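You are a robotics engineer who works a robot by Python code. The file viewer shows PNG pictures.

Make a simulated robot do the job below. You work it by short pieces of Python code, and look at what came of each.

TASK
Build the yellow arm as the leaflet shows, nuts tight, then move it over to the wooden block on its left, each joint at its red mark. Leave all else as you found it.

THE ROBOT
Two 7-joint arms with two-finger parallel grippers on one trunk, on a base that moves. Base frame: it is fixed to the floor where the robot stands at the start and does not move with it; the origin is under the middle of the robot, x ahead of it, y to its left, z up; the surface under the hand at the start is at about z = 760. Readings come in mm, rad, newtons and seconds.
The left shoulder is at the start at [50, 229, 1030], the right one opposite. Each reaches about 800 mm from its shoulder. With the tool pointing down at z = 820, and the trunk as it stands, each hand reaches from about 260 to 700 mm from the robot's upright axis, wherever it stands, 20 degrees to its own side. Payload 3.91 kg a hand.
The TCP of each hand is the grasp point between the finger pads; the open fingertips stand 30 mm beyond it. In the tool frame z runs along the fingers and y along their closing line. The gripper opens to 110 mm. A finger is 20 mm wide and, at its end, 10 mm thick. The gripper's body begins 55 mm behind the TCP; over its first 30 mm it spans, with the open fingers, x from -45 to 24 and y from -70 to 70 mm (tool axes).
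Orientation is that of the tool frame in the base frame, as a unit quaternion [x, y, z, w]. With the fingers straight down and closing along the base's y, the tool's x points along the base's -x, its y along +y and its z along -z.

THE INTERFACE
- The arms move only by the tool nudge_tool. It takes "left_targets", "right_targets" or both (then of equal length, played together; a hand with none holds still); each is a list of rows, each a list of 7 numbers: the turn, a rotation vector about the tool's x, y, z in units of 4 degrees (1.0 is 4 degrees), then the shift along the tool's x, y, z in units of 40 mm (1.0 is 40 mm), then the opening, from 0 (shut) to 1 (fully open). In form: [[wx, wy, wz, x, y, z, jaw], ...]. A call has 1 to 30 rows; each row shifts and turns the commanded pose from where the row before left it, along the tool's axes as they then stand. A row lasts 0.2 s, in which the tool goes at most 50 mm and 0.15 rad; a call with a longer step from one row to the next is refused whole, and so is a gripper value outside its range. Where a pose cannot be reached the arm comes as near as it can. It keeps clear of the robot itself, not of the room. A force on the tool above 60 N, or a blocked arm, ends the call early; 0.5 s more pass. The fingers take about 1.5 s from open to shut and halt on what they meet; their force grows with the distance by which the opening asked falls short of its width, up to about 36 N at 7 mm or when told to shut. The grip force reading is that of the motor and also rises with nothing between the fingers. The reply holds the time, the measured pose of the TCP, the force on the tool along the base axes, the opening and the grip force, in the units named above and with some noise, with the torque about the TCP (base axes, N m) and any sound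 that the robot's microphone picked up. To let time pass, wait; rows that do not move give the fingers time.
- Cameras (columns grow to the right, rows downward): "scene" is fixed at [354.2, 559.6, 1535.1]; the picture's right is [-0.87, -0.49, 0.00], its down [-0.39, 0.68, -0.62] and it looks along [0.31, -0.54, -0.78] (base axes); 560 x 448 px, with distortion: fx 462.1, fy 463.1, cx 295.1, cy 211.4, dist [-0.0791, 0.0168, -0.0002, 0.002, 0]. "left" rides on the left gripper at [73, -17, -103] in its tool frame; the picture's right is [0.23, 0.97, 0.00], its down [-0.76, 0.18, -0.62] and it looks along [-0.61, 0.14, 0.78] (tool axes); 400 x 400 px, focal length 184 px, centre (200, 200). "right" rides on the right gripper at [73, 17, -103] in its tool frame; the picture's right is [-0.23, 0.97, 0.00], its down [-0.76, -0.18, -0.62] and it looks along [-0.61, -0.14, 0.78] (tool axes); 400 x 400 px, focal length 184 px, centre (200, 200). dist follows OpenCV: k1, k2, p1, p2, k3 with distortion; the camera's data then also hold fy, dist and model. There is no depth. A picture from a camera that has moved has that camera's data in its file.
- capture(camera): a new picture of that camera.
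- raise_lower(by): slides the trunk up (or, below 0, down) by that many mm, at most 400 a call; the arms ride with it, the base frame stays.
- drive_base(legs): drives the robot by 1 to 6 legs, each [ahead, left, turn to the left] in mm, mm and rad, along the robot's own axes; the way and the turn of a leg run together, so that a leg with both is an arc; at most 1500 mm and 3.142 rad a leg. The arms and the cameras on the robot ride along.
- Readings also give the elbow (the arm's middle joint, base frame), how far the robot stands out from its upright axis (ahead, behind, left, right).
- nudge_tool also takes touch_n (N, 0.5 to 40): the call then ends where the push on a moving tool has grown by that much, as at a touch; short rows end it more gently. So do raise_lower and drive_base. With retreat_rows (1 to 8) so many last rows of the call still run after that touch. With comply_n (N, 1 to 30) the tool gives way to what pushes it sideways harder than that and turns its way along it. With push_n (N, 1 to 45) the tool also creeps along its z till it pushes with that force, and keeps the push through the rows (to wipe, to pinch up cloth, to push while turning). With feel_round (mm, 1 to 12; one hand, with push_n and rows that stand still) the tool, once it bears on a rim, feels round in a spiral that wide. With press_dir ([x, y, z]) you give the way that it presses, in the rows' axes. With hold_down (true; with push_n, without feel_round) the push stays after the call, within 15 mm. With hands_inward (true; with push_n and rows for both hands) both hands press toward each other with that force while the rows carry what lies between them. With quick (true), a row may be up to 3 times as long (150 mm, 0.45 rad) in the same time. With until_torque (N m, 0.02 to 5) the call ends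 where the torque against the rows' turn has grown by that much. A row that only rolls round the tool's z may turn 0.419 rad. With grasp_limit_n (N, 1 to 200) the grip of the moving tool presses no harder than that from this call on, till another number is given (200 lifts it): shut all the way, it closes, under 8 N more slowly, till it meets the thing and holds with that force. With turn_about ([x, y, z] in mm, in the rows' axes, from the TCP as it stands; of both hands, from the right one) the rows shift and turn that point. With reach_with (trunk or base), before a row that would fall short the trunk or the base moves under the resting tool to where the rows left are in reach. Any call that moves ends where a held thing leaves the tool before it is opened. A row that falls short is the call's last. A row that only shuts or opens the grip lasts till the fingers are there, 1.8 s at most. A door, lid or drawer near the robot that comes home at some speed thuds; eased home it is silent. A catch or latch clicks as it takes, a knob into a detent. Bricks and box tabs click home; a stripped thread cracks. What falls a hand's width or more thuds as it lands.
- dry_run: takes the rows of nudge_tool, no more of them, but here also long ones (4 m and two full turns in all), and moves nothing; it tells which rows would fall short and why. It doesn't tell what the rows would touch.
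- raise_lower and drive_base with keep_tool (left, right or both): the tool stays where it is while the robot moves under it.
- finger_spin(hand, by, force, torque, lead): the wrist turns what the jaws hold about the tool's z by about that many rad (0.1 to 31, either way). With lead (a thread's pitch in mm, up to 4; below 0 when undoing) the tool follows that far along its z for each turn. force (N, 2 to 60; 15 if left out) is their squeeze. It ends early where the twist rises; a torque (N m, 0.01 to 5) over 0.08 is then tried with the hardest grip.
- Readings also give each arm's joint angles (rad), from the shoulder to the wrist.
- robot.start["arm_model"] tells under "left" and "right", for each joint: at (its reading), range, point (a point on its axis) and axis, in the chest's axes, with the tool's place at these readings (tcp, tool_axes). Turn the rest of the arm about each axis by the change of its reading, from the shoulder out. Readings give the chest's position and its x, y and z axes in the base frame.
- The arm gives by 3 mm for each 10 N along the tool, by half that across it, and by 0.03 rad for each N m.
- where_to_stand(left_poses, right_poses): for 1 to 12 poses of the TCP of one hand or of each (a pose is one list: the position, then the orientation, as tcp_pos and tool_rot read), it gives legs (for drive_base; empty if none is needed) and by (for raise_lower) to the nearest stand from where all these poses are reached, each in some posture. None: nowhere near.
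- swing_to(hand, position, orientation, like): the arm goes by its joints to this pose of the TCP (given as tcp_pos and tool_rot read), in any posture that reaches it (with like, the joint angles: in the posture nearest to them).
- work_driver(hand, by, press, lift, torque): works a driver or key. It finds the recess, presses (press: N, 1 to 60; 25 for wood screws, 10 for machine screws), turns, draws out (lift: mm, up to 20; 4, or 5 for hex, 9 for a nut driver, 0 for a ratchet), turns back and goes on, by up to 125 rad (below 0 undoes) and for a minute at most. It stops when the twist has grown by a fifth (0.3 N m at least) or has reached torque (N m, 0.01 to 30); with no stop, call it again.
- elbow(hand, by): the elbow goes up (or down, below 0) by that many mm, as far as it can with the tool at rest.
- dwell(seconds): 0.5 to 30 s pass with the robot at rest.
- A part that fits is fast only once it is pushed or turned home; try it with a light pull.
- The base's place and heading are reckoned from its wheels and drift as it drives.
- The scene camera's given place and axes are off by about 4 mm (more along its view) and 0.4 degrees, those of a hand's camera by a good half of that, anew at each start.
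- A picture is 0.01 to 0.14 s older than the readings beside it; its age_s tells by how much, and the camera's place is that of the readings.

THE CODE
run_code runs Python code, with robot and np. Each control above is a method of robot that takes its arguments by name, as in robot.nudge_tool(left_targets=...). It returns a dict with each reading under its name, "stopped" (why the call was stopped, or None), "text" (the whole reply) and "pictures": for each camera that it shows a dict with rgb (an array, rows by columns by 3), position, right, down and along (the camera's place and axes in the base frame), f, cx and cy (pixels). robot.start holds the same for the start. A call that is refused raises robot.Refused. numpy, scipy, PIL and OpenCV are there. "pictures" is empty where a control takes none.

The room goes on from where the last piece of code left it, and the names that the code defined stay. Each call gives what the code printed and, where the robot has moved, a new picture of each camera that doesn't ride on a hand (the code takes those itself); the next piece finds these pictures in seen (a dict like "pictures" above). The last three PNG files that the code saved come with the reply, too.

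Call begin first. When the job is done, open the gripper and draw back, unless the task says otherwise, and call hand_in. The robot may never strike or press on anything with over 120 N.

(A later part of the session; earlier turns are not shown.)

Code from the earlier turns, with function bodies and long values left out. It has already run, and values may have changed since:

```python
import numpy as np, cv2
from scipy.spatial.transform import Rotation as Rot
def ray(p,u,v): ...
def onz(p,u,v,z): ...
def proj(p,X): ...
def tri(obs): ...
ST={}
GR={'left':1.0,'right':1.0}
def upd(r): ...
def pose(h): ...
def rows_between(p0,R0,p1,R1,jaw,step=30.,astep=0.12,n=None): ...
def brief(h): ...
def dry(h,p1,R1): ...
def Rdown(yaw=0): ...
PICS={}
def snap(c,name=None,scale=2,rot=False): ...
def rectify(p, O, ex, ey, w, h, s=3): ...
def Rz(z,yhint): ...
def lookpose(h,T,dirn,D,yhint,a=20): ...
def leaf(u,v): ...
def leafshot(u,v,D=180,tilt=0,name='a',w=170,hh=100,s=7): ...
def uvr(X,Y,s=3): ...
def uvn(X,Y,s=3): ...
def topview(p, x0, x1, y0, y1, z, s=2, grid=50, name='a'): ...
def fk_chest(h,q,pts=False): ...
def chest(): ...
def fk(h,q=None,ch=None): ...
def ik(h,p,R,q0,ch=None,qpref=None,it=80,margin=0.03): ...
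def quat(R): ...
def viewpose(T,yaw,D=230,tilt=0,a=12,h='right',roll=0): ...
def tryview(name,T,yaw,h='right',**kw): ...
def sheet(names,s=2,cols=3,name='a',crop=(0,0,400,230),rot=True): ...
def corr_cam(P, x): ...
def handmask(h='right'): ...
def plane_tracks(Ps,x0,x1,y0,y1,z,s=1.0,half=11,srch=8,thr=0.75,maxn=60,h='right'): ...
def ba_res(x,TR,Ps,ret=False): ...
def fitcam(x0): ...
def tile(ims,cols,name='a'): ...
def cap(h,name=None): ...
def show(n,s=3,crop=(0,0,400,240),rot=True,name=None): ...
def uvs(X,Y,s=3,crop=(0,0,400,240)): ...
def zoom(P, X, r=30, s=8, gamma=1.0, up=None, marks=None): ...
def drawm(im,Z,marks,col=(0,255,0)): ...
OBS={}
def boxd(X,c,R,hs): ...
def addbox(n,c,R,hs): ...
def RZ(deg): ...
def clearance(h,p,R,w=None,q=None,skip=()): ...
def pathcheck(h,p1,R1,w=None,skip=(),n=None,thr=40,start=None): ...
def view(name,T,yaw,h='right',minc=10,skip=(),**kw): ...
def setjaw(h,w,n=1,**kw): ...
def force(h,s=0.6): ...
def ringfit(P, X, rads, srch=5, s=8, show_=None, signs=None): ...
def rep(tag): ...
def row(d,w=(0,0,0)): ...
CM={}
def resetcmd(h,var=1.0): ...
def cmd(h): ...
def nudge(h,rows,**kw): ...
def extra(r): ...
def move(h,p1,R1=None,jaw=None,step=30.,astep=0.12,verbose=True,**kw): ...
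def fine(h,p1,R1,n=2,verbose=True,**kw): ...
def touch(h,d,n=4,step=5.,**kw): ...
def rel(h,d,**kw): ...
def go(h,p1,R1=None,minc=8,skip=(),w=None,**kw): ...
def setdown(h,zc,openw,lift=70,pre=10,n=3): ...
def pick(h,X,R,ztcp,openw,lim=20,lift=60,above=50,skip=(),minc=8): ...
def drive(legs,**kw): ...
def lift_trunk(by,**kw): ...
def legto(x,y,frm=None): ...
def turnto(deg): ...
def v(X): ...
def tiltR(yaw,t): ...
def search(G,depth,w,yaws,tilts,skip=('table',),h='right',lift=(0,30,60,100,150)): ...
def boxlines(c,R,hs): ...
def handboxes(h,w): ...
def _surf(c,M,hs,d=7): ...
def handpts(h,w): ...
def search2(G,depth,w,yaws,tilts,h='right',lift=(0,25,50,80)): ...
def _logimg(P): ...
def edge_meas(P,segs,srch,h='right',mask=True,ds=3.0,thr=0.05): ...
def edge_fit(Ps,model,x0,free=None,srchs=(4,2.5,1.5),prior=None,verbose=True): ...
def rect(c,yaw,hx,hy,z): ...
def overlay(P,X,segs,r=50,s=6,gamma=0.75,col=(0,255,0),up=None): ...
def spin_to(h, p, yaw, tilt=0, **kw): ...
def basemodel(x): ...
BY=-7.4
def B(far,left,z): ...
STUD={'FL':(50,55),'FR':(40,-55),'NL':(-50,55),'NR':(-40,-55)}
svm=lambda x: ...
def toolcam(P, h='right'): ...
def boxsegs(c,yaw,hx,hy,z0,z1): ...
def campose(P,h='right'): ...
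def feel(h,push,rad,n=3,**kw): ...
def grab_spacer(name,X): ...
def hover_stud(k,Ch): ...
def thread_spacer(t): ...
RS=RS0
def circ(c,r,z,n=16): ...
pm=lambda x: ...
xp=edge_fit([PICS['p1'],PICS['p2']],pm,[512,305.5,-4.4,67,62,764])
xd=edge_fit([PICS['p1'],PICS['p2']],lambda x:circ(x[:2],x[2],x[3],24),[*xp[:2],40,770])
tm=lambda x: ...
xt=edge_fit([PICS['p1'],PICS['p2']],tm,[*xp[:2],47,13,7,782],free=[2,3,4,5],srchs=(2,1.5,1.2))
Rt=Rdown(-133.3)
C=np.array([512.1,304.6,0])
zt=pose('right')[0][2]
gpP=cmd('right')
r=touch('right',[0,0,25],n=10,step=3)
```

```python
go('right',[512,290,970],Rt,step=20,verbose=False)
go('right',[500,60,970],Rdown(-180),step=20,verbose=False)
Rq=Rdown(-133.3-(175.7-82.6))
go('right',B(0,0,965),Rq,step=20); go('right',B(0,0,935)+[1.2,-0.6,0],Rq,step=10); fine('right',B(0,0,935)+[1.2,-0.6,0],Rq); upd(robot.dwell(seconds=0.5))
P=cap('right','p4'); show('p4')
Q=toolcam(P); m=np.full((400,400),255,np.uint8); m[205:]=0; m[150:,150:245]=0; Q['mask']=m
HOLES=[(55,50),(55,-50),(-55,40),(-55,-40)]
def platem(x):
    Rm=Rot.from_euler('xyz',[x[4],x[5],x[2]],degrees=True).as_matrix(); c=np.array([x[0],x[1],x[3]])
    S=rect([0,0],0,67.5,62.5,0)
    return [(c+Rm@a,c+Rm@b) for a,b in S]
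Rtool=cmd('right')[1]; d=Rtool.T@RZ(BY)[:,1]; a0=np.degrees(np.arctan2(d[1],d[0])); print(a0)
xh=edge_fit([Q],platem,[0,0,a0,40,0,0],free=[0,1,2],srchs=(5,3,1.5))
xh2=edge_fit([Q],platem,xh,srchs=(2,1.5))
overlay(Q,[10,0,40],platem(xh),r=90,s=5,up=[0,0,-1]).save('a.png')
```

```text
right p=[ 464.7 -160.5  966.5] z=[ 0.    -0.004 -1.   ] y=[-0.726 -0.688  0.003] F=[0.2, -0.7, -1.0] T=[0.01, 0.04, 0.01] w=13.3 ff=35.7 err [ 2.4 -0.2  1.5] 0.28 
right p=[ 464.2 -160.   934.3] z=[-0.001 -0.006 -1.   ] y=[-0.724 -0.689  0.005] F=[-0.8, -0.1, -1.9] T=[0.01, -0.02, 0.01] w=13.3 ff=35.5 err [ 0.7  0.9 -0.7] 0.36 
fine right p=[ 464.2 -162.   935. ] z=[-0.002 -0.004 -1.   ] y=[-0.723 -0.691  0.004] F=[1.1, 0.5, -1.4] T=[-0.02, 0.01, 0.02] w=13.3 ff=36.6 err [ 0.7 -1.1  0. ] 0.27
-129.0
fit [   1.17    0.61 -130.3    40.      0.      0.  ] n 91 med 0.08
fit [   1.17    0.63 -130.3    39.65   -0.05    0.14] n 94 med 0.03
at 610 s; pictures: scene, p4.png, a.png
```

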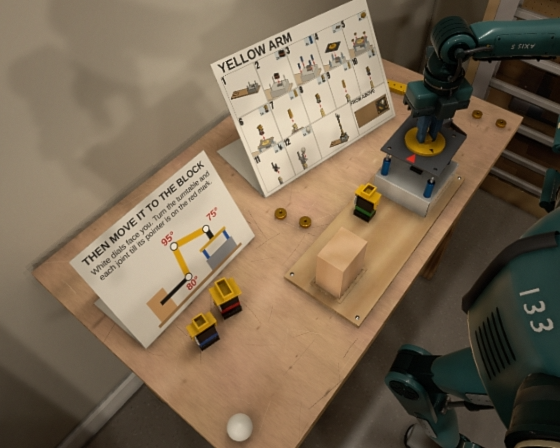

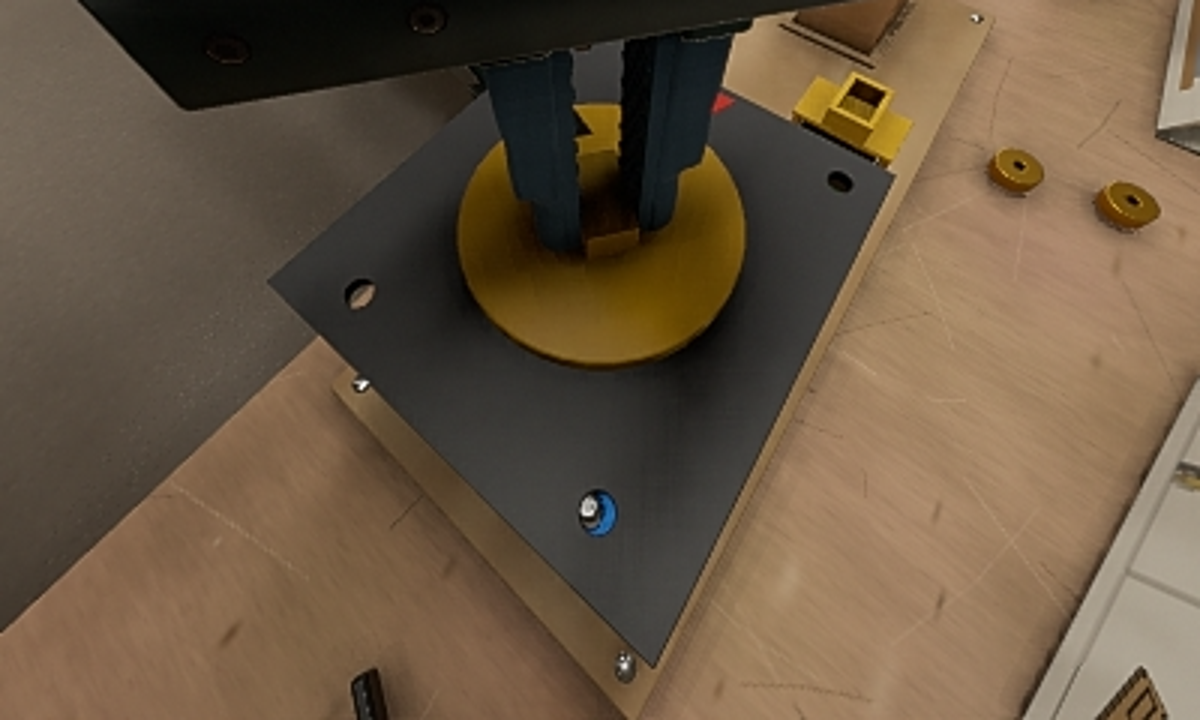

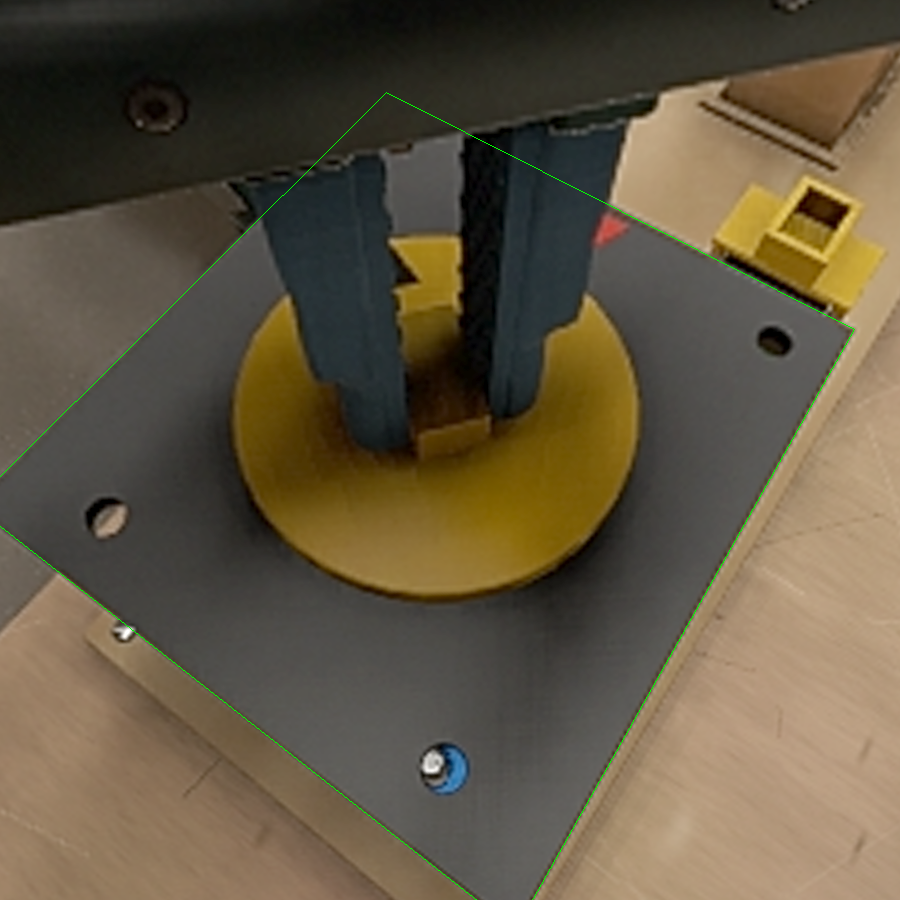

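```python
Rq=Rq@Rot.from_euler('z',1.3,degrees=True).as_matrix()
def hole_stud(ztcp):
    upd(robot.dwell(seconds=0.5)); P=cap('right'); Q=toolcam(P)
    hc=np.array([xh[0],xh[1],40])+RZ(xh[2])@np.array([-55,40,0])
    hc2=np.array([xh[0],xh[1],40])+RZ(xh[2])@np.array([-55,-40,0])
    hc=hc if hc[0]>hc2[0] else hc2
    H,i1=ringfit(Q,hc,[3.7],srch=2,s=30)
    return P,Q,hc,H,i1
tgt=B(0,0,926)+[1.2,-0.6,0]-Rq@np.array([0.8,0,0])
fine('right',tgt,Rq)
P,Q,hc,H,i1=hole_stud(926); print(hc,H)
S,i2=ringfit(Q,[H[0],H[1],926-877],[2.2],srch=2.5,s=30); print(S,S-H)
tile([i1,i2.resize(i1.size)],2); show(P,name='b')
```

```text
fine right p=[ 464.1 -160.2  925.7] z=[-0.005  0.002 -1.   ] y=[-0.736 -0.677  0.002] F=[0.0, 0.6, -1.6] T=[0.01, 0.01, -0.02] w=13.3 ff=36.0 err [ 1.1  0.1 -0.3] 0.46
[67.25  16.684 40.   ] [66.85  15.784 40.   ]
[65.25  17.084 49.   ] [-1.6  1.3  9. ]
at 611 s; pictures: scene, a.png, b.png
```

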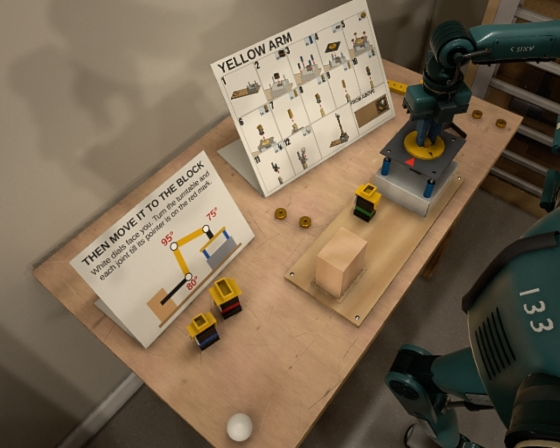

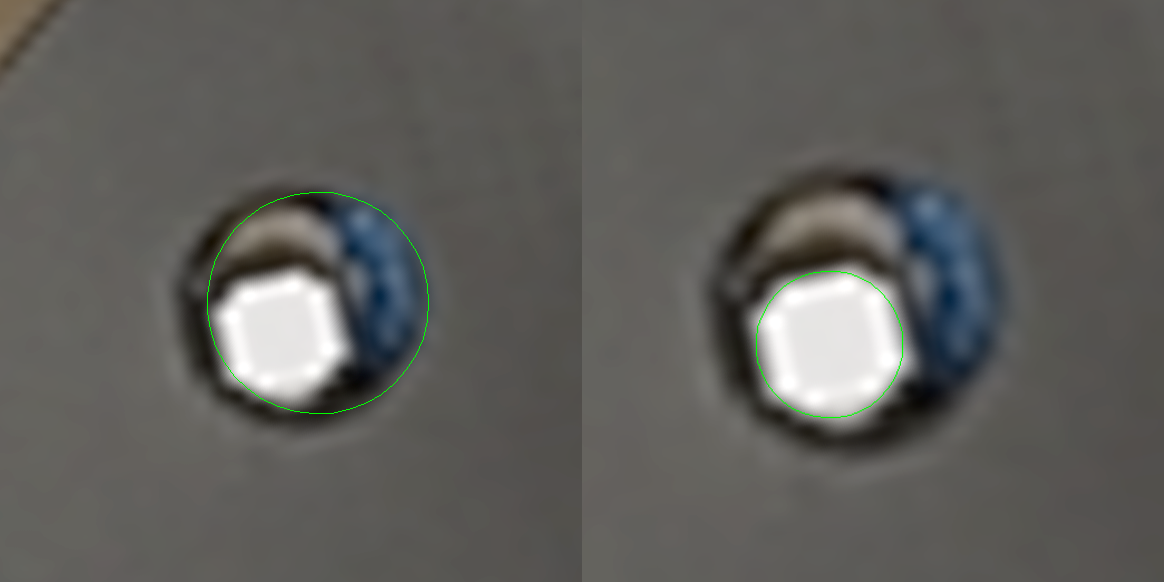

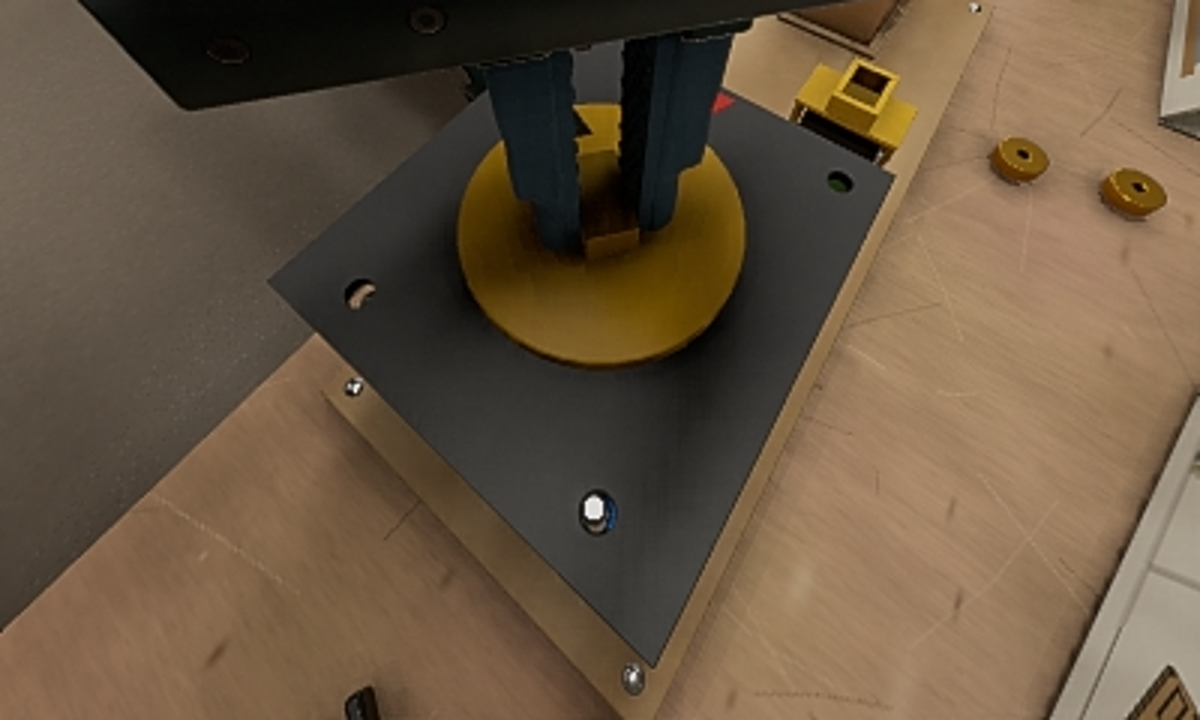

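```python
tgt=tgt+Rq@np.array([-1.5,0.5,0]); fine('right',tgt,Rq)
r=touch('right',[0,0,-26],n=3,step=1.0)
print('plate bottom',pose('right')[0][2]-44)
P=cap('right','p5'); show('p5')
```

```text
fine right p=[ 461.9 -160.1  925. ] z=[-0.005  0.002 -1.   ] y=[-0.736 -0.677  0.002] F=[-0.3, 0.3, -1.7] T=[0.0, -0.03, 0.0] w=13.3 ff=35.9 err [ 0.3 -0.6 -1. ] 0.46
touch stopped in row 20 (right hand): the force on the tool change moved [ -1.    0.6 -16.2] right p=[ 460.9 -159.5  908.8] z=[ 0.005 -0.004 -1.   ] y=[-0.74  -0.672 -0.001] F=[-1.0, -0.6, -0.8] T=[-0.04, -0.06, 0.0] w=13.3 ff=35.8 
plate bottom 864.8
at 617 s; pictures: scene, p5.png
```

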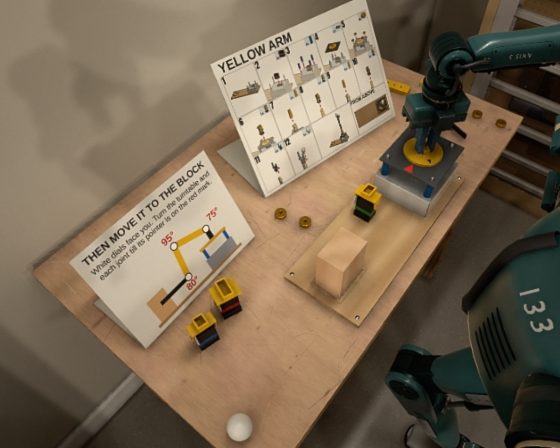

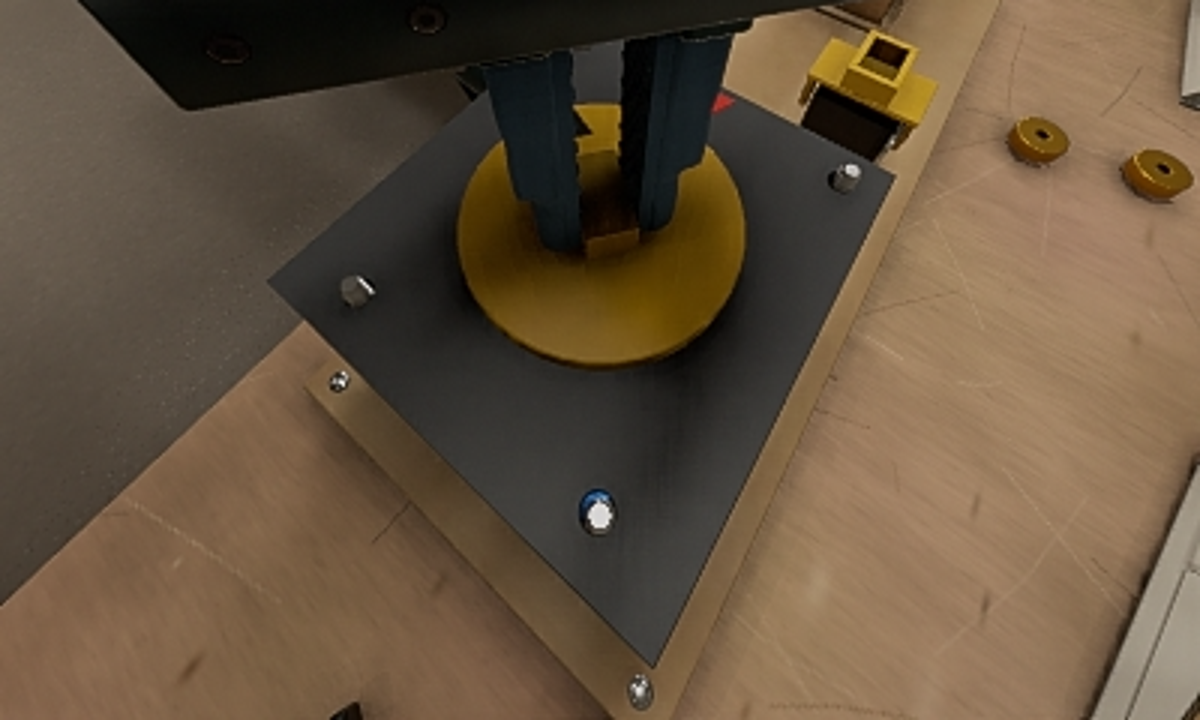

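```python
p,R=cmd('right'); fine('right',p+R@np.array([0.9,0,0])+[0,0,0.5],Rq)
r=touch('right',[0,0,-8],n=4,step=0.7)
print('plate bottom',pose('right')[0][2]-44)
r=feel('right',8,1.5)
print('plate bottom',pose('right')[0][2]-44)
P=cap('right','p6'); show('p6')
```

```text
fine right p=[ 461.8 -160.7  909.4] z=[ 0.002 -0.005 -1.   ] y=[-0.74  -0.672  0.002] F=[-0.6, 1.4, 0.6] T=[-0.06, -0.01, -0.03] w=13.3 ff=35.7 err [ 0.3 -0.5  0.1] 0.33
touch stopped in row 8 (right hand): the force on the tool changed moved [-0.1  0.3 -3.9] right p=[ 461.7 -160.4  905.5] z=[ 0.    -0.004 -1.   ] y=[-0.741 -0.672  0.003] F=[-0.5, 0.1, 0.4] T=[-0.08, -0.04, -0.01] w=13.3 ff=36.0 
plate bottom 861.5
feel None moved [ 0.1  0.1 -0.3] right p=[ 461.8 -160.3  905.2] z=[ 0.008 -0.001 -1.   ] y=[-0.733 -0.68  -0.005] F=[-1.4, 0.4, 5.5] T=[-0.19, -0.09, -0.13] w=13.3 ff=35.8 the right tool went since the first touch: [0.1, 0.1, -0.2]
plate bottom 861.2
at 637 s; pictures: scene, p6.png
```

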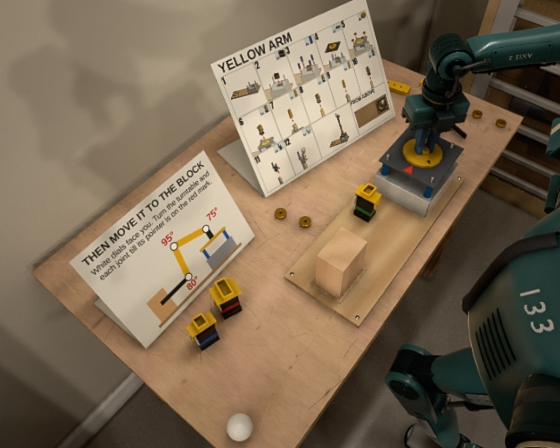

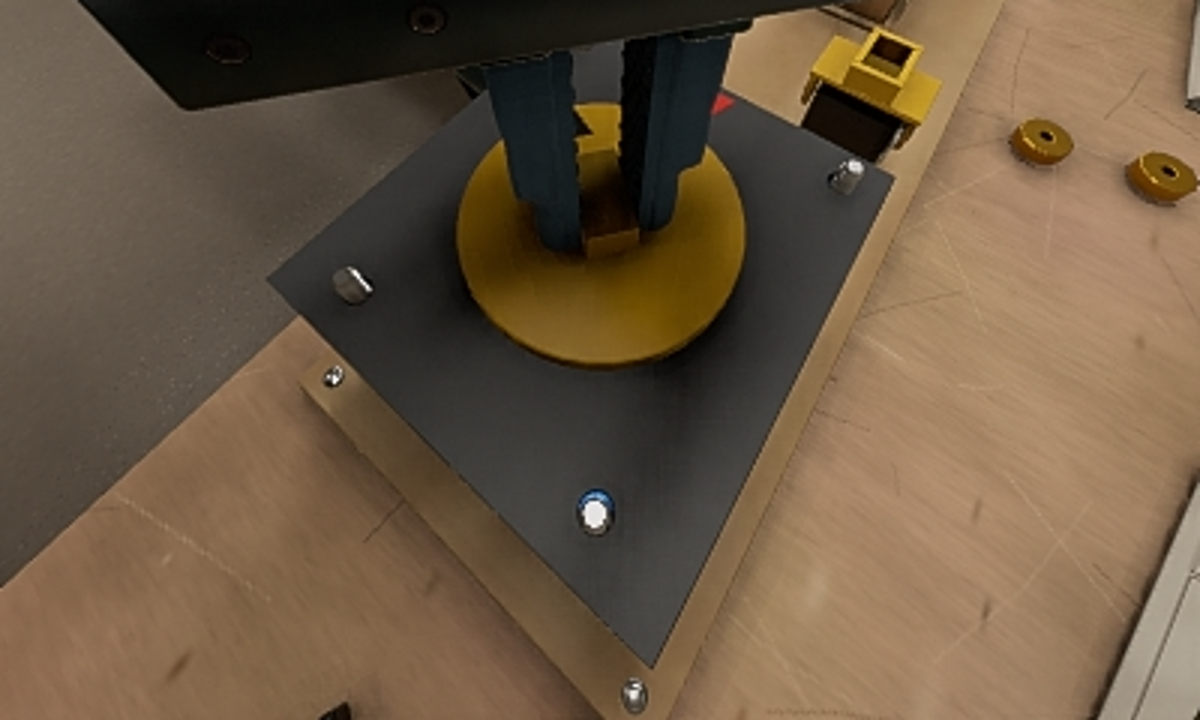

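```python
setjaw('right',34); rel('right',[0,0,70],step=15)
OBS.pop('servo'); addbox('plate',B(0,0,863),RZ(BY),[63,68,3]); addbox('disc',B(0,0,873),RZ(BY),[30,30,11])
for k,(a,b) in STUD.items(): addbox('stud'+k,B(a,b,870),RZ(BY),[3,3,7])
go('right',B(0,0,990),Rdown(-187.4),jaw=1.0,verbose=False)
view('q1',B(0,0,865),-187.4,D=230,a=12)
view('q2',B(0,0,850),-135,D=230,a=22,tilt=40)
view('q3',B(0,0,850),-270,D=240,a=22,tilt=40)
tile([zoom(PICS[n],B(0,0,850),r=100,s=3.5,gamma=0.7)[0] for n in('q2','q3') if n in PICS],2); show('q1')
```

```text
jaw right p=[ 461.7 -160.3  905.3] z=[ 0.007  0.001 -1.   ] y=[-0.733 -0.68  -0.006] F=[0.5, 0.0, -0.5] T=[0.02, 0.01, -0.01] w=34.1 ff=0.0 
right p=[ 462.7 -158.7  971.3] z=[ 0.009  0.    -1.   ] y=[-0.741 -0.672 -0.007] F=[-0.2, 0.1, -0.1] T=[0.02, -0.03, -0.03] w=34.1 ff=0.0 err [ 0.9  1.6 -3.9] 0.63 
q1 right p=[ 441.3 -140.8  986.5] z=[-0.006  0.    -1.   ] y=[-0.132 -0.991  0.   ] F=[0.3, -0.2, -1.0] T=[0.0, 0.01, 0.01] w=110.0 ff=0.0
q2 right p=[506.6 -91.1 925.3] z=[-0.456 -0.451 -0.767] y=[ 0.705 -0.709 -0.003] F=[-0.1, -1.0, 0.2] T=[0.02, 0.02, 0.01] w=110.0 ff=0.2
q3 right p=[ 480.4 -250.7  930.1] z=[-0.003  0.648 -0.762] y=[-1.    -0.002  0.002] F=[0.0, 0.3, 0.1] T=[-0.01, 0.0, 0.01] w=110.0 ff=0.2
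at 650 s; pictures: scene, a.png, q1.png
```

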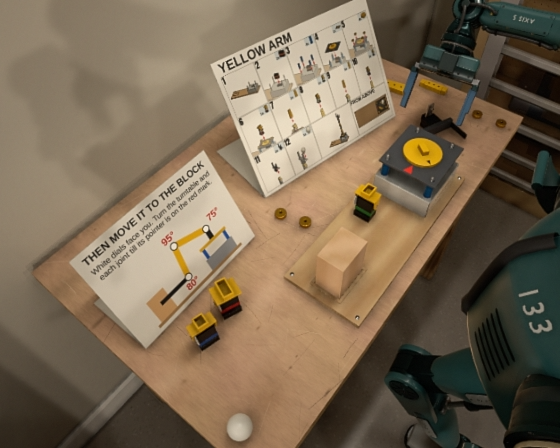

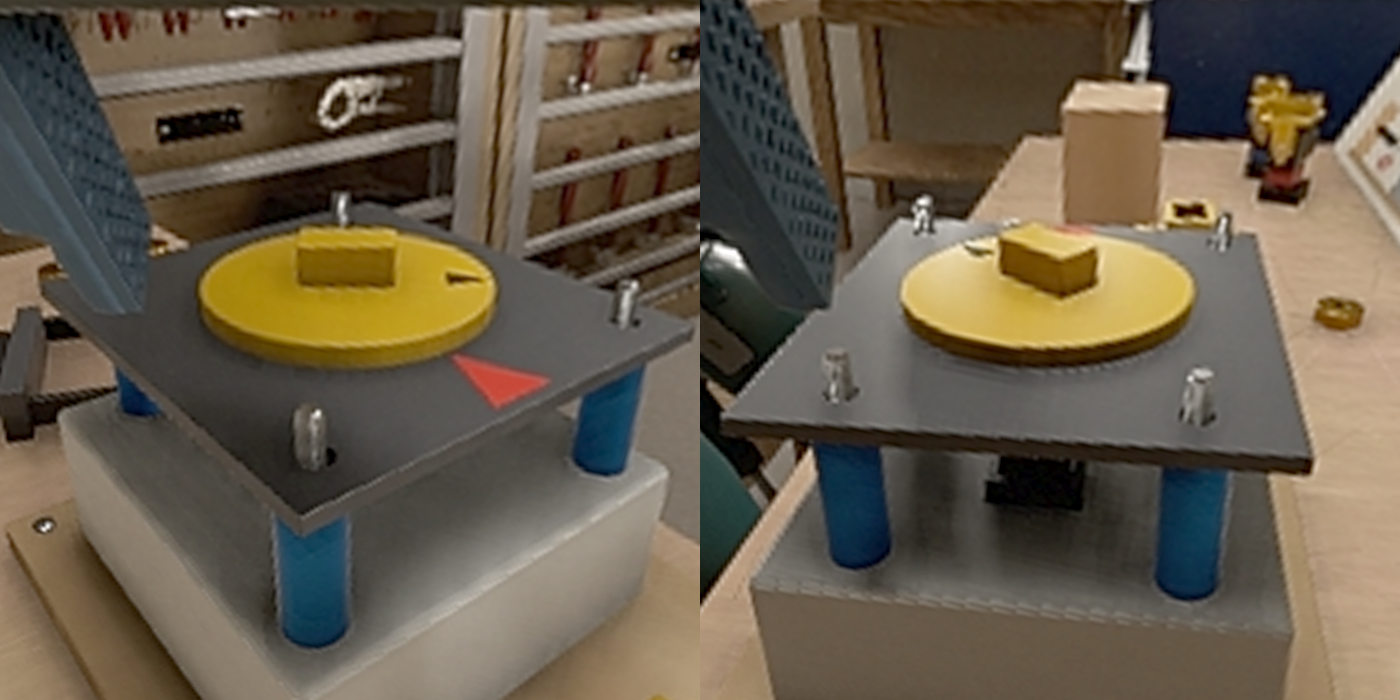

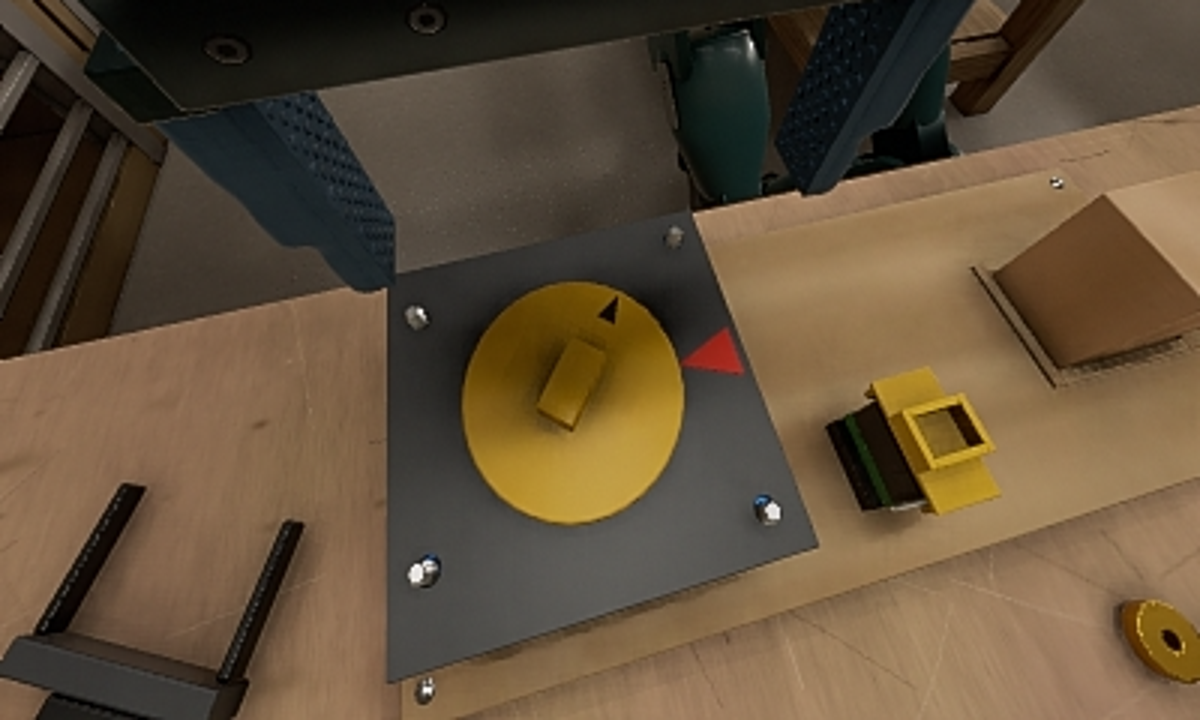

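```python
def grab_nut(name,X,yaw):
    X=np.array([X[0],X[1],770.]); OBS.pop(name,None); R=Rdown(yaw)
    spin_to('right',[X[0],X[1],960],yaw,jaw=42/110)
    go('right',X+[0,0,85],R,verbose=False); upd(robot.dwell(seconds=0.5))
    P=cap('right'); C,im=ringfit(P,X,[3,12.6],srch=8,s=8); print('nut at',C)
    gp=pick('right',C,R,793,40,lim=25,lift=0,above=40,minc=5)
    zt=gp[0][2]-770
    rel('right',[0,0,165],step=20); upd(robot.dwell(seconds=0.5))
    P=cap('right'); Ch,im2=ringfit(toolcam(P),[0,0,zt],[3,12.6],srch=3,s=10); print('in hand',Ch)
    return Ch,im.resize((400,400)),im2.resize((400,400))
def hover_nut(k,Ch,yaw):
    R=Rdown(yaw); S=B(*STUD[k],876.5)+[1,-0.8,0]; t=S-R@np.array([Ch[0],0,Ch[2]+10])
    spin_to('right',t+[0,0,50],yaw)
    go('right',t+[0,0,36],R,verbose=False); fine('right',t+[0,0,36],R); upd(robot.dwell(seconds=0.5))
    P=cap('right'); p0=cmd('right')[0]
    Q=toolcam(P); C,im=ringfit(Q,[Ch[0],Ch[1],Ch[2]+10+36],[2.3],srch=3,s=20); d=C[:2]-Ch[:2]; print('stud rel. to nut (tool)',d,'base',R@np.r_[d,0])
    return t,R@np.r_[d,0],P,im.resize((400,400))
go('right',B(0,-40,990),Rdown(-240),verbose=False)
Ch,i1,i2=grab_nut('nut1',[621,45],-187)
t,d,P,i3=hover_nut('FL',Ch,-10)
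print(ST['right_joint angles'])
tile([i1,i2,i3],3); show(P,name='b')
```

```text
right p=[620.8  44.3 957.9] z=[-0.004  0.006 -1.   ] y=[-0.12  -0.993 -0.006] F=[-0.7, 0.8, 0.4] T=[0.0, -0.01, 0.02] w=42.3 ff=0.0 err [-0.2 -0.7 -2.1] 0.43 
nut at [620.3  45.3 770. ]
touch none moved [ -1.5   0.9 -38.7] right p=[619.4  45.2 793.4] z=[-0.002  0.002 -1.   ] y=[-0.122 -0.993 -0.002] F=[0.2, 0.4, -1.0] T=[0.02, 0.0, -0.01] w=40.2 ff=0.1 
fine right p=[619.4  45.2 793.4] z=[-0.002  0.002 -1.   ] y=[-0.122 -0.993 -0.002] F=[0.2, 0.4, -1.0] T=[0.02, 0.0, -0.01] w=40.2 ff=0.1 err [-0.9 -0.1  0.4] 0.16
jaw right p=[619.4  45.2 793.4] z=[-0.002  0.002 -1.   ] y=[-0.122 -0.993 -0.002] F=[1.3, 0.5, 0.3] T=[0.0, 0.02, 0.02] w=23.3 ff=23.8 
right p=[621.5  46.9 957.5] z=[-0.004  0.002 -1.   ] y=[-0.122 -0.993 -0.002] F=[-1.1, -0.3, 0.3] T=[-0.02, -0.01, 0.02] w=23.2 ff=23.9 err [ 1.4  1.6 -0.6] 0.23 
in hand [ 1.1    0.8   23.097]
right p=[ 521.1 -113.2  959.8] z=[ 0.002 -0.    -1.   ] y=[0.171 0.985 0.   ] F=[-0.8, 0.6, -0.8] T=[-0.02, 0.01, -0.02] w=23.2 ff=23.5 err [ 0.  -0.   0.2] 0.17 
fine right p=[ 520.6 -112.7  945.9] z=[ 0.002 -0.    -1.   ] y=[0.173 0.985 0.   ] F=[-0.6, 0.7, -1.0] T=[-0.03, 0.02, -0.01] w=23.2 ff=23.6 err [-0.5  0.5  0.3] 0.12
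stud rel. to nut (tool) [ 0.9 -0.3] base [-0.938 -0.139  0.   ]
[1.606, 1.415, -1.593, 2.08, -1.562, 1.576, -2.25]
at 672 s; pictures: scene, a.png, b.png
```

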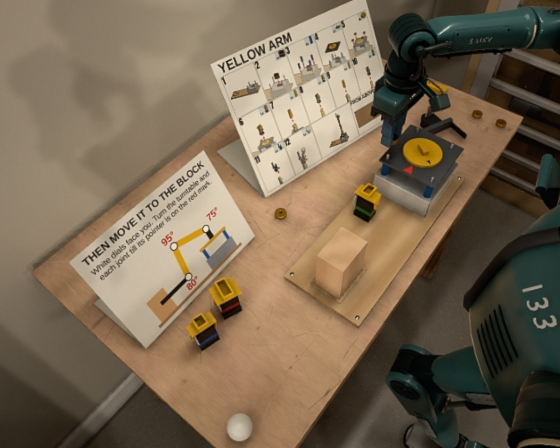

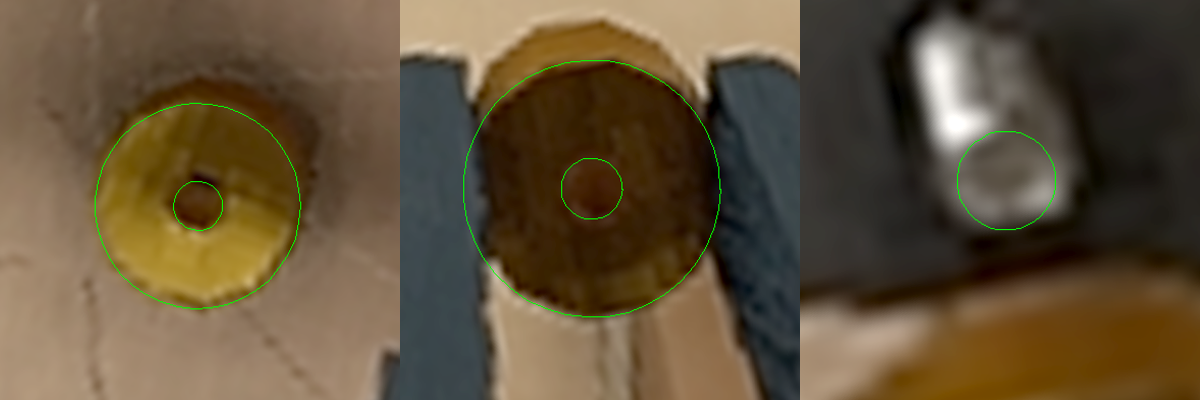

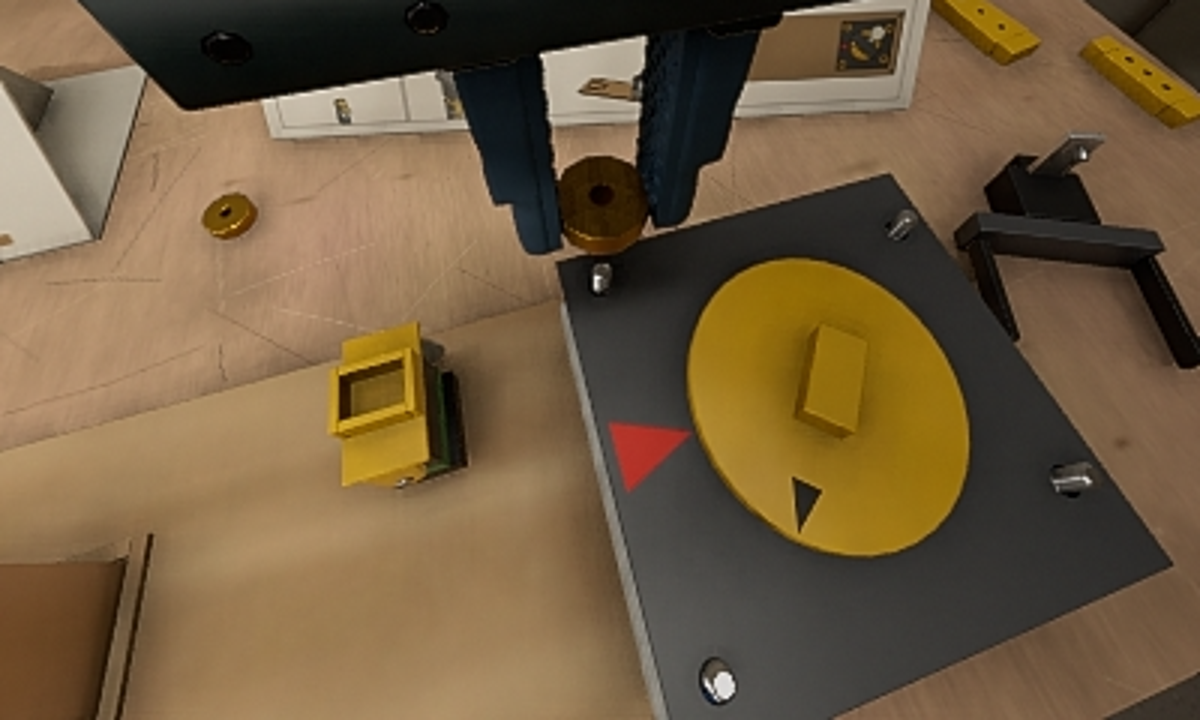

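```python
R=Rdown(-10); t1=t+d*0.7
go('right',t1+[0,0,5],R,step=10,verbose=False); fine('right',t1+[0,0,5],R)
r=touch('right',[0,0,-14],n=2.5,step=0.8)
print('nut bottom',pose('right')[0][2]-33)
r=feel('right',5,2.5)
print('nut bottom',pose('right')[0][2]-33, pose('right')[0]-t1)
P=cap('right'); zoom(P,B(*STUD['FL'],876),r=35,s=10,gamma=0.6)[0].save('a.png')
```

```text
fine right p=[ 520.9 -114.2  913.6] z=[ 0.  0. -1.] y=[0.173 0.985 0.   ] F=[-0.2, 0.9, -0.6] T=[0.02, 0.05, 0.0] w=23.2 ff=23.6 err [ 0.5 -0.9 -1. ] 0.02
touch stopped in row 13 (right hand): the force on the tool change moved [-0.4  2.3 -8.9] right p=[ 520.5 -111.9  904.7] z=[ 0.     0.002 -1.   ] y=[0.173 0.985 0.002] F=[-0.5, 2.2, -0.4] T=[0.05, 0.03, 0.01] w=23.2 ff=23.4 
nut bottom 871.7
feel None moved [-0.2 -1.  -0.5] right p=[ 520.3 -112.9  904.2] z=[-0.006 -0.001 -1.   ] y=[ 0.189  0.982 -0.003] F=[-6.6, 7.2, -0.5] T=[0.04, 0.21, 0.03] w=23.2 ff=24.1 the right tool went since the first touch: [0.2, 0.0, -0.7]
nut bottom 871.2 [-0.094  0.386 -5.397]
at 693 s; pictures: scene, a.png
```

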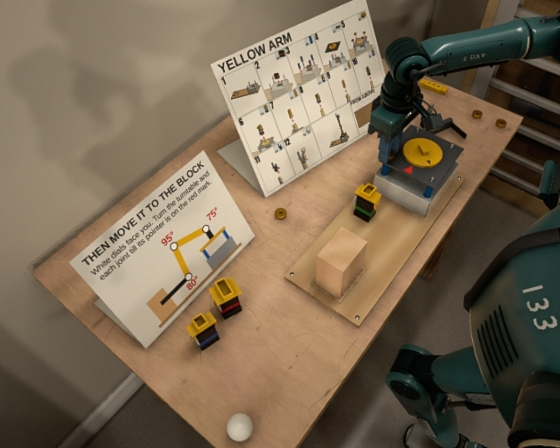

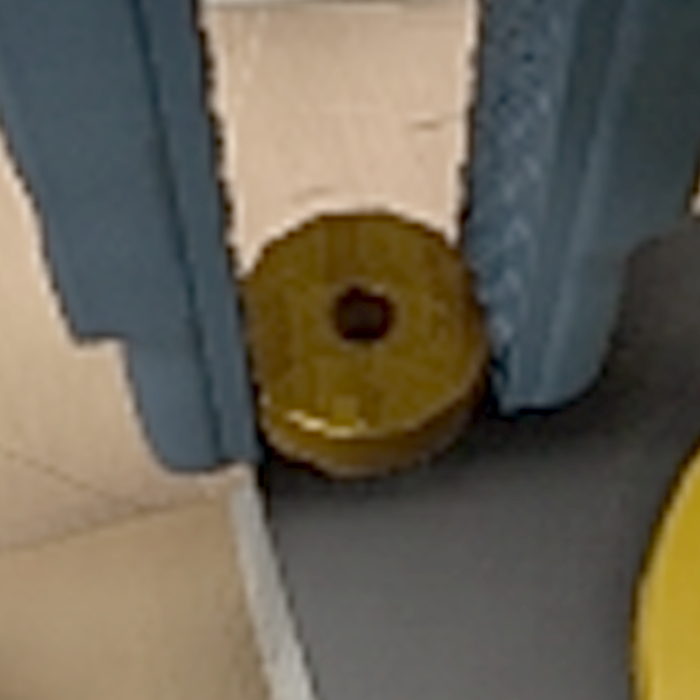

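```python
def relax(h,n=3,thr=1.5,k=(0.15,0.15,0.0),verbose=True):
    for i in range(n):
        F,T=force(h,0.8)
        d=F*np.array(k)
        if np.linalg.norm(F[np.array(k)>0])<thr: break
        R=cmd(h)[1]; nudge(h,[[0,0,0,*[float(a) for a in R.T@d/40],GR[h]]]); 
    resetcmd(h)
    if verbose: print('relax',F,T,pose(h)[0])
relax('right')
p0=pose('right')[0]
rows=[[0,0,float(np.degrees(0.2)/4),0,0,0,GR['right']]]*12
r=nudge('right',rows,push_n=3,until_torque=0.25); print(r['stopped'],brief('right'),extra(r),pose('right')[0]-p0,ST['right_joint angles'])
```

```text
relax [-5.2  2.1  2.2] [ 0.11  0.25 -0.02] [ 520.2 -112.8  904.2]
None right p=[ 518.8 -112.1  903.5] z=[-0.004 -0.001 -1.   ] y=[ 0.522 -0.853 -0.001] F=[-6.0, 0.1, 3.3] T=[0.05, 0.22, 0.05] w=23.2 ff=23.8  [-1.4  0.7 -0.7] [1.354, 1.41, -1.468, 2.077, -1.653, 1.494, 0.168]
at 700 s; pictures: scene
```

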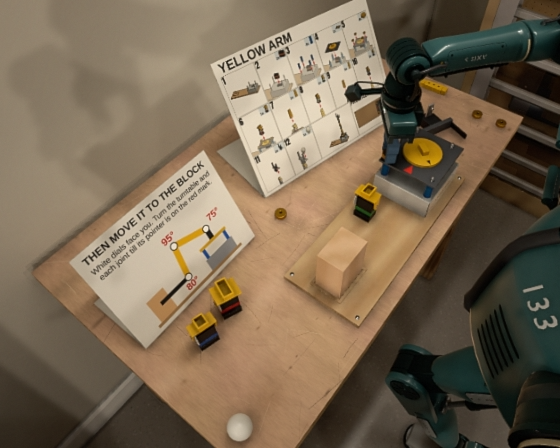

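```python
relax('right',n=4,k=(0.25,0.25,0))
p0=pose('right')[0]
r=nudge('right',rows,push_n=3,until_torque=0.25); print(r['stopped'],brief('right'),extra(r),pose('right')[0]-p0,ST['right_joint angles'])
relax('right',n=4,k=(0.25,0.25,0.25))
r=touch('right',[0,0,3],n=3,step=0.5)
relax('right',n=2,k=(0.25,0.25,0.25))
```

```text
relax [ 0.2 -0.6  2.8] [0.03 0.04 0.02] [ 518.8 -112.1  903.5]
None right p=[ 519.5 -111.6  903.8] z=[ 0.001 -0.002 -1.   ] y=[-0.96   0.28  -0.002] F=[2.1, 1.3, 2.2] T=[-0.01, 0.09, 0.0] w=23.2 ff=23.8  [0.7 0.5 0.3] [1.244, 1.405, -1.347, 2.08, -1.667, 1.511, 2.578]
relax [ 0.7 -0.1 -0.2] [ 0.    0.04 -0.03] [ 519.5 -111.6  903.8]
touch stopped in row 6 (right hand): the force on the tool changed moved [ 0.  -0.1  0. ] right p=[ 519.5 -111.7  903.8] z=[ 0.001 -0.002 -1.   ] y=[-0.96   0.28  -0.002] F=[-0.4, 1.3, -0.1] T=[0.03, 0.01, -0.02] w=23.2 ff=23.5 
relax [0.3 0.6 0.2] [ 0.02  0.02 -0.03] [ 519.5 -111.7  903.8]
at 711 s; pictures: scene
```

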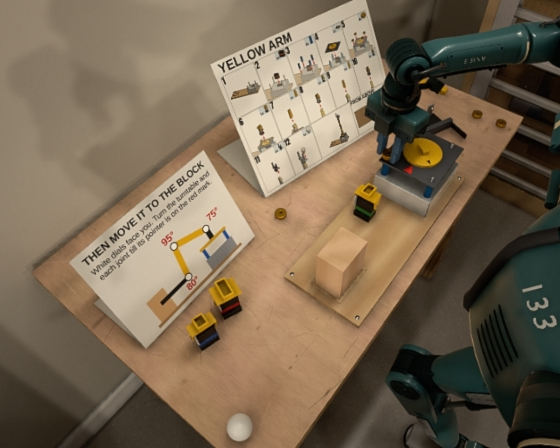

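```python
z=pose('right')[0][2]
setjaw('right',33,grasp_limit_n=200)
S=B(*STUD['FL'],z)
for yaw in(-190,-110): move('right',S,Rdown(yaw),astep=0.14,verbose=False)
fine('right',S,Rdown(-110))
def spin(by,**kw):
    p=pose('right')[0]
    r=upd(robot.finger_spin(hand='right',by=by,**kw)); CM.pop('right',None); GR['right']=ST['right_grip_width']/110
    print('spin',r['stopped'],'moved',np.round(pose('right')[0]-p,1),brief('right'),ST['right_joint angles'][6],'t',r['t'],extra(r)); return r
r=spin(12,force=15,lead=1.0)
P=cap('right'); zoom(P,B(*STUD['FL'],876),r=35,s=10,gamma=0.6)[0].save('a.png')
```

```text
jaw right p=[ 519.5 -111.7  903.7] z=[ 0.001 -0.002 -1.   ] y=[-0.96   0.28  -0.002] F=[0.7, -0.8, -0.4] T=[-0.01, 0.01, 0.01] w=33.2 ff=0.1 
fine right p=[ 520.1 -113.   904.6] z=[-0.    -0.003 -1.   ] y=[ 0.94  -0.341  0.   ] F=[0.4, 0.7, -0.3] T=[-0.01, -0.01, 0.02] w=33.2 ff=0.2 err [ 1.1 -0.8  0.8] 0.17
spin None moved [-0.3  0.2 -2.9] right p=[ 519.8 -112.8  901.7] z=[ 0.011  0.004 -1.   ] y=[-0.978 -0.209 -0.012] F=[0.8, 0.1, 0.0] T=[-0.03, 0.01, -0.02] w=37.8 ff=0.0 2.058 t 755.3 fingers rolled: 12.008 | strokes: 5
at 755 s; pictures: scene, a.png
```

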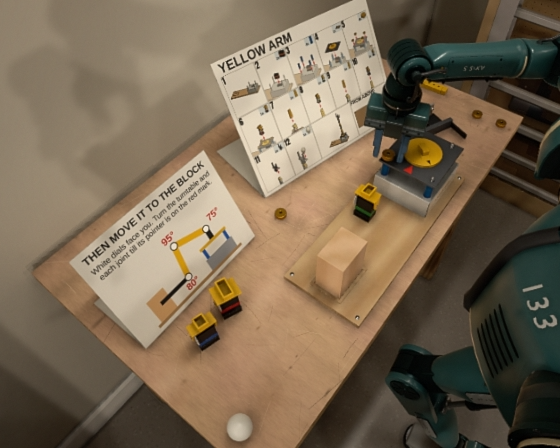

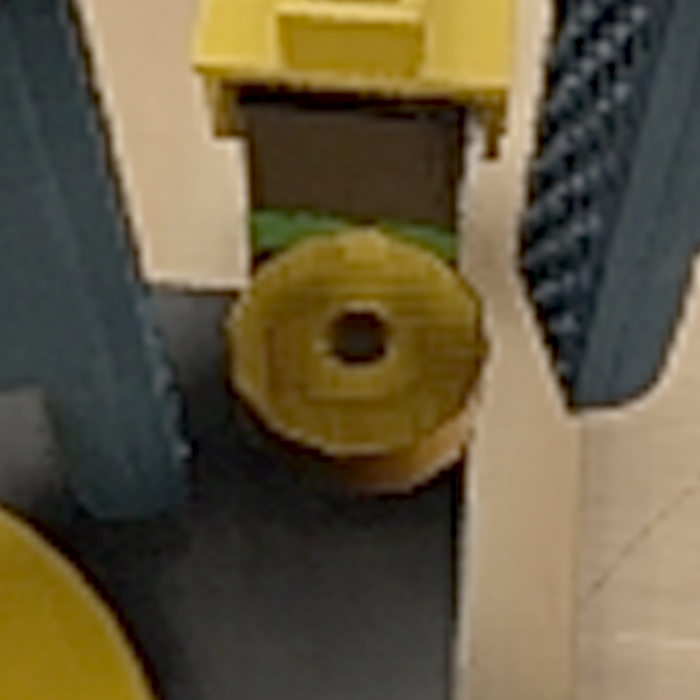

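```python
z=pose('right')[0][2]; S=B(*STUD['FL'],z)
setjaw('right',33)
move('right',S,Rdown(-110),astep=0.14,verbose=False); fine('right',S,Rdown(-110))
r=spin(31,force=15,lead=1.0)
P=cap('right'); zoom(P,B(*STUD['FL'],876),r=35,s=10,gamma=0.6)[0].save('a.png')
```

```text
jaw right p=[ 519.9 -112.8  901.7] z=[ 0.011  0.004 -1.   ] y=[-0.978 -0.209 -0.012] F=[0.1, 0.1, -0.2] T=[0.02, 0.0, 0.0] w=32.9 ff=0.1 
fine right p=[ 519.  -111.9  901.9] z=[-0.001  0.002 -1.   ] y=[ 0.938 -0.345 -0.002] F=[-0.4, -0.6, -0.4] T=[0.01, 0.01, -0.01] w=32.9 ff=0.0 err [0.  0.3 0.2] 0.23
spin it turns too hard, or the strokes slip, at about 0.30 N m moved [ 1.1 -1.7 -2.9] right p=[ 520.1 -113.6  899. ] z=[-0.009 -0.008 -1.   ] y=[ 0.933 -0.36  -0.005] F=[-0.6, 0.6, -0.4] T=[0.0, 0.0, 0.01] w=39.0 ff=0.0 -0.504 t 818.7 fingers rolled: 9.791 | strokes: 7 | stopped: it turns too hard, or the strokes slip, at about 0.30 N m
at 819 s; pictures: scene, a.png
```

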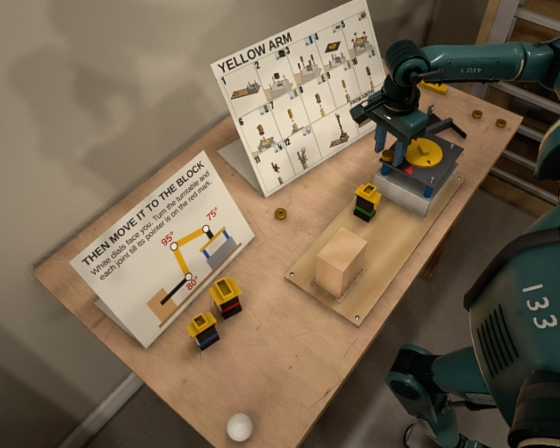

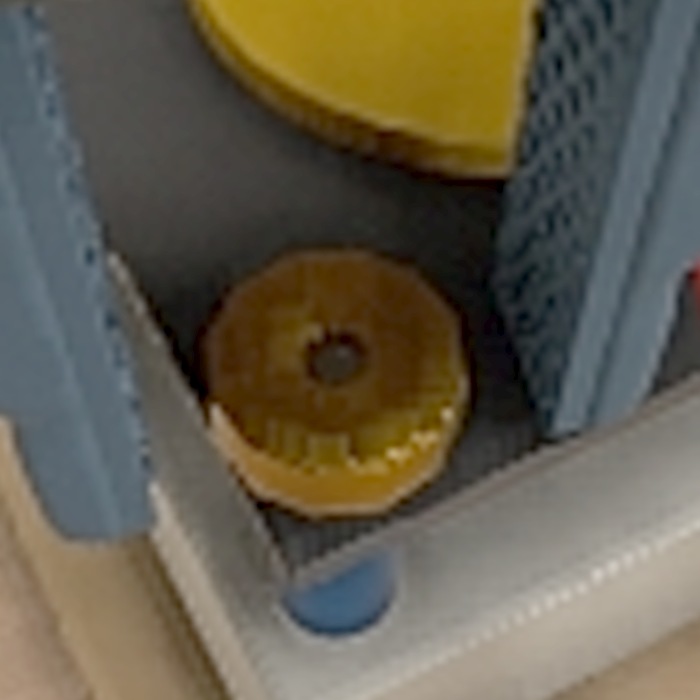

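```python
rel('right',[0,0,70],step=20)
addbox('studFL',B(*STUD['FL'],871),RZ(BY),[13,13,7])
P=view('q4',B(*STUD['FL'],868),-135,D=185,a=24,tilt=55)
if P is None: P=view('q4',B(*STUD['FL'],868),-135,D=200,a=24,tilt=48)
S=B(*STUD['FL'],0)
overlay(P,B(*STUD['FL'],866),[],r=30,s=14,gamma=0.6).save('a.png')
overlay(P,B(*STUD['FL'],866),circ(S,12.4,864.5,12)+circ(S,12.4,874.5,12)+rect(B(0,0,0),BY,62.5,67.5,864.5),r=30,s=14,gamma=0.6).save('b.png')
```

```text
right p=[ 519.  -113.1  971.2] z=[-0.009 -0.008 -1.   ] y=[ 0.933 -0.36  -0.005] F=[0.3, 0.4, 0.3] T=[0.01, 0.02, 0.02] w=39.0 ff=0.1 err [-1.1  0.5  2.2] 0.0 
q4 right p=[546.4 -61.8 901.2] z=[-0.582 -0.579 -0.571] y=[ 0.705 -0.709  0.001] F=[-0.3, -0.5, -0.6] T=[0.0, 0.02, 0.0] w=39.0 ff=0.0
at 823 s; pictures: scene, a.png, b.png
```

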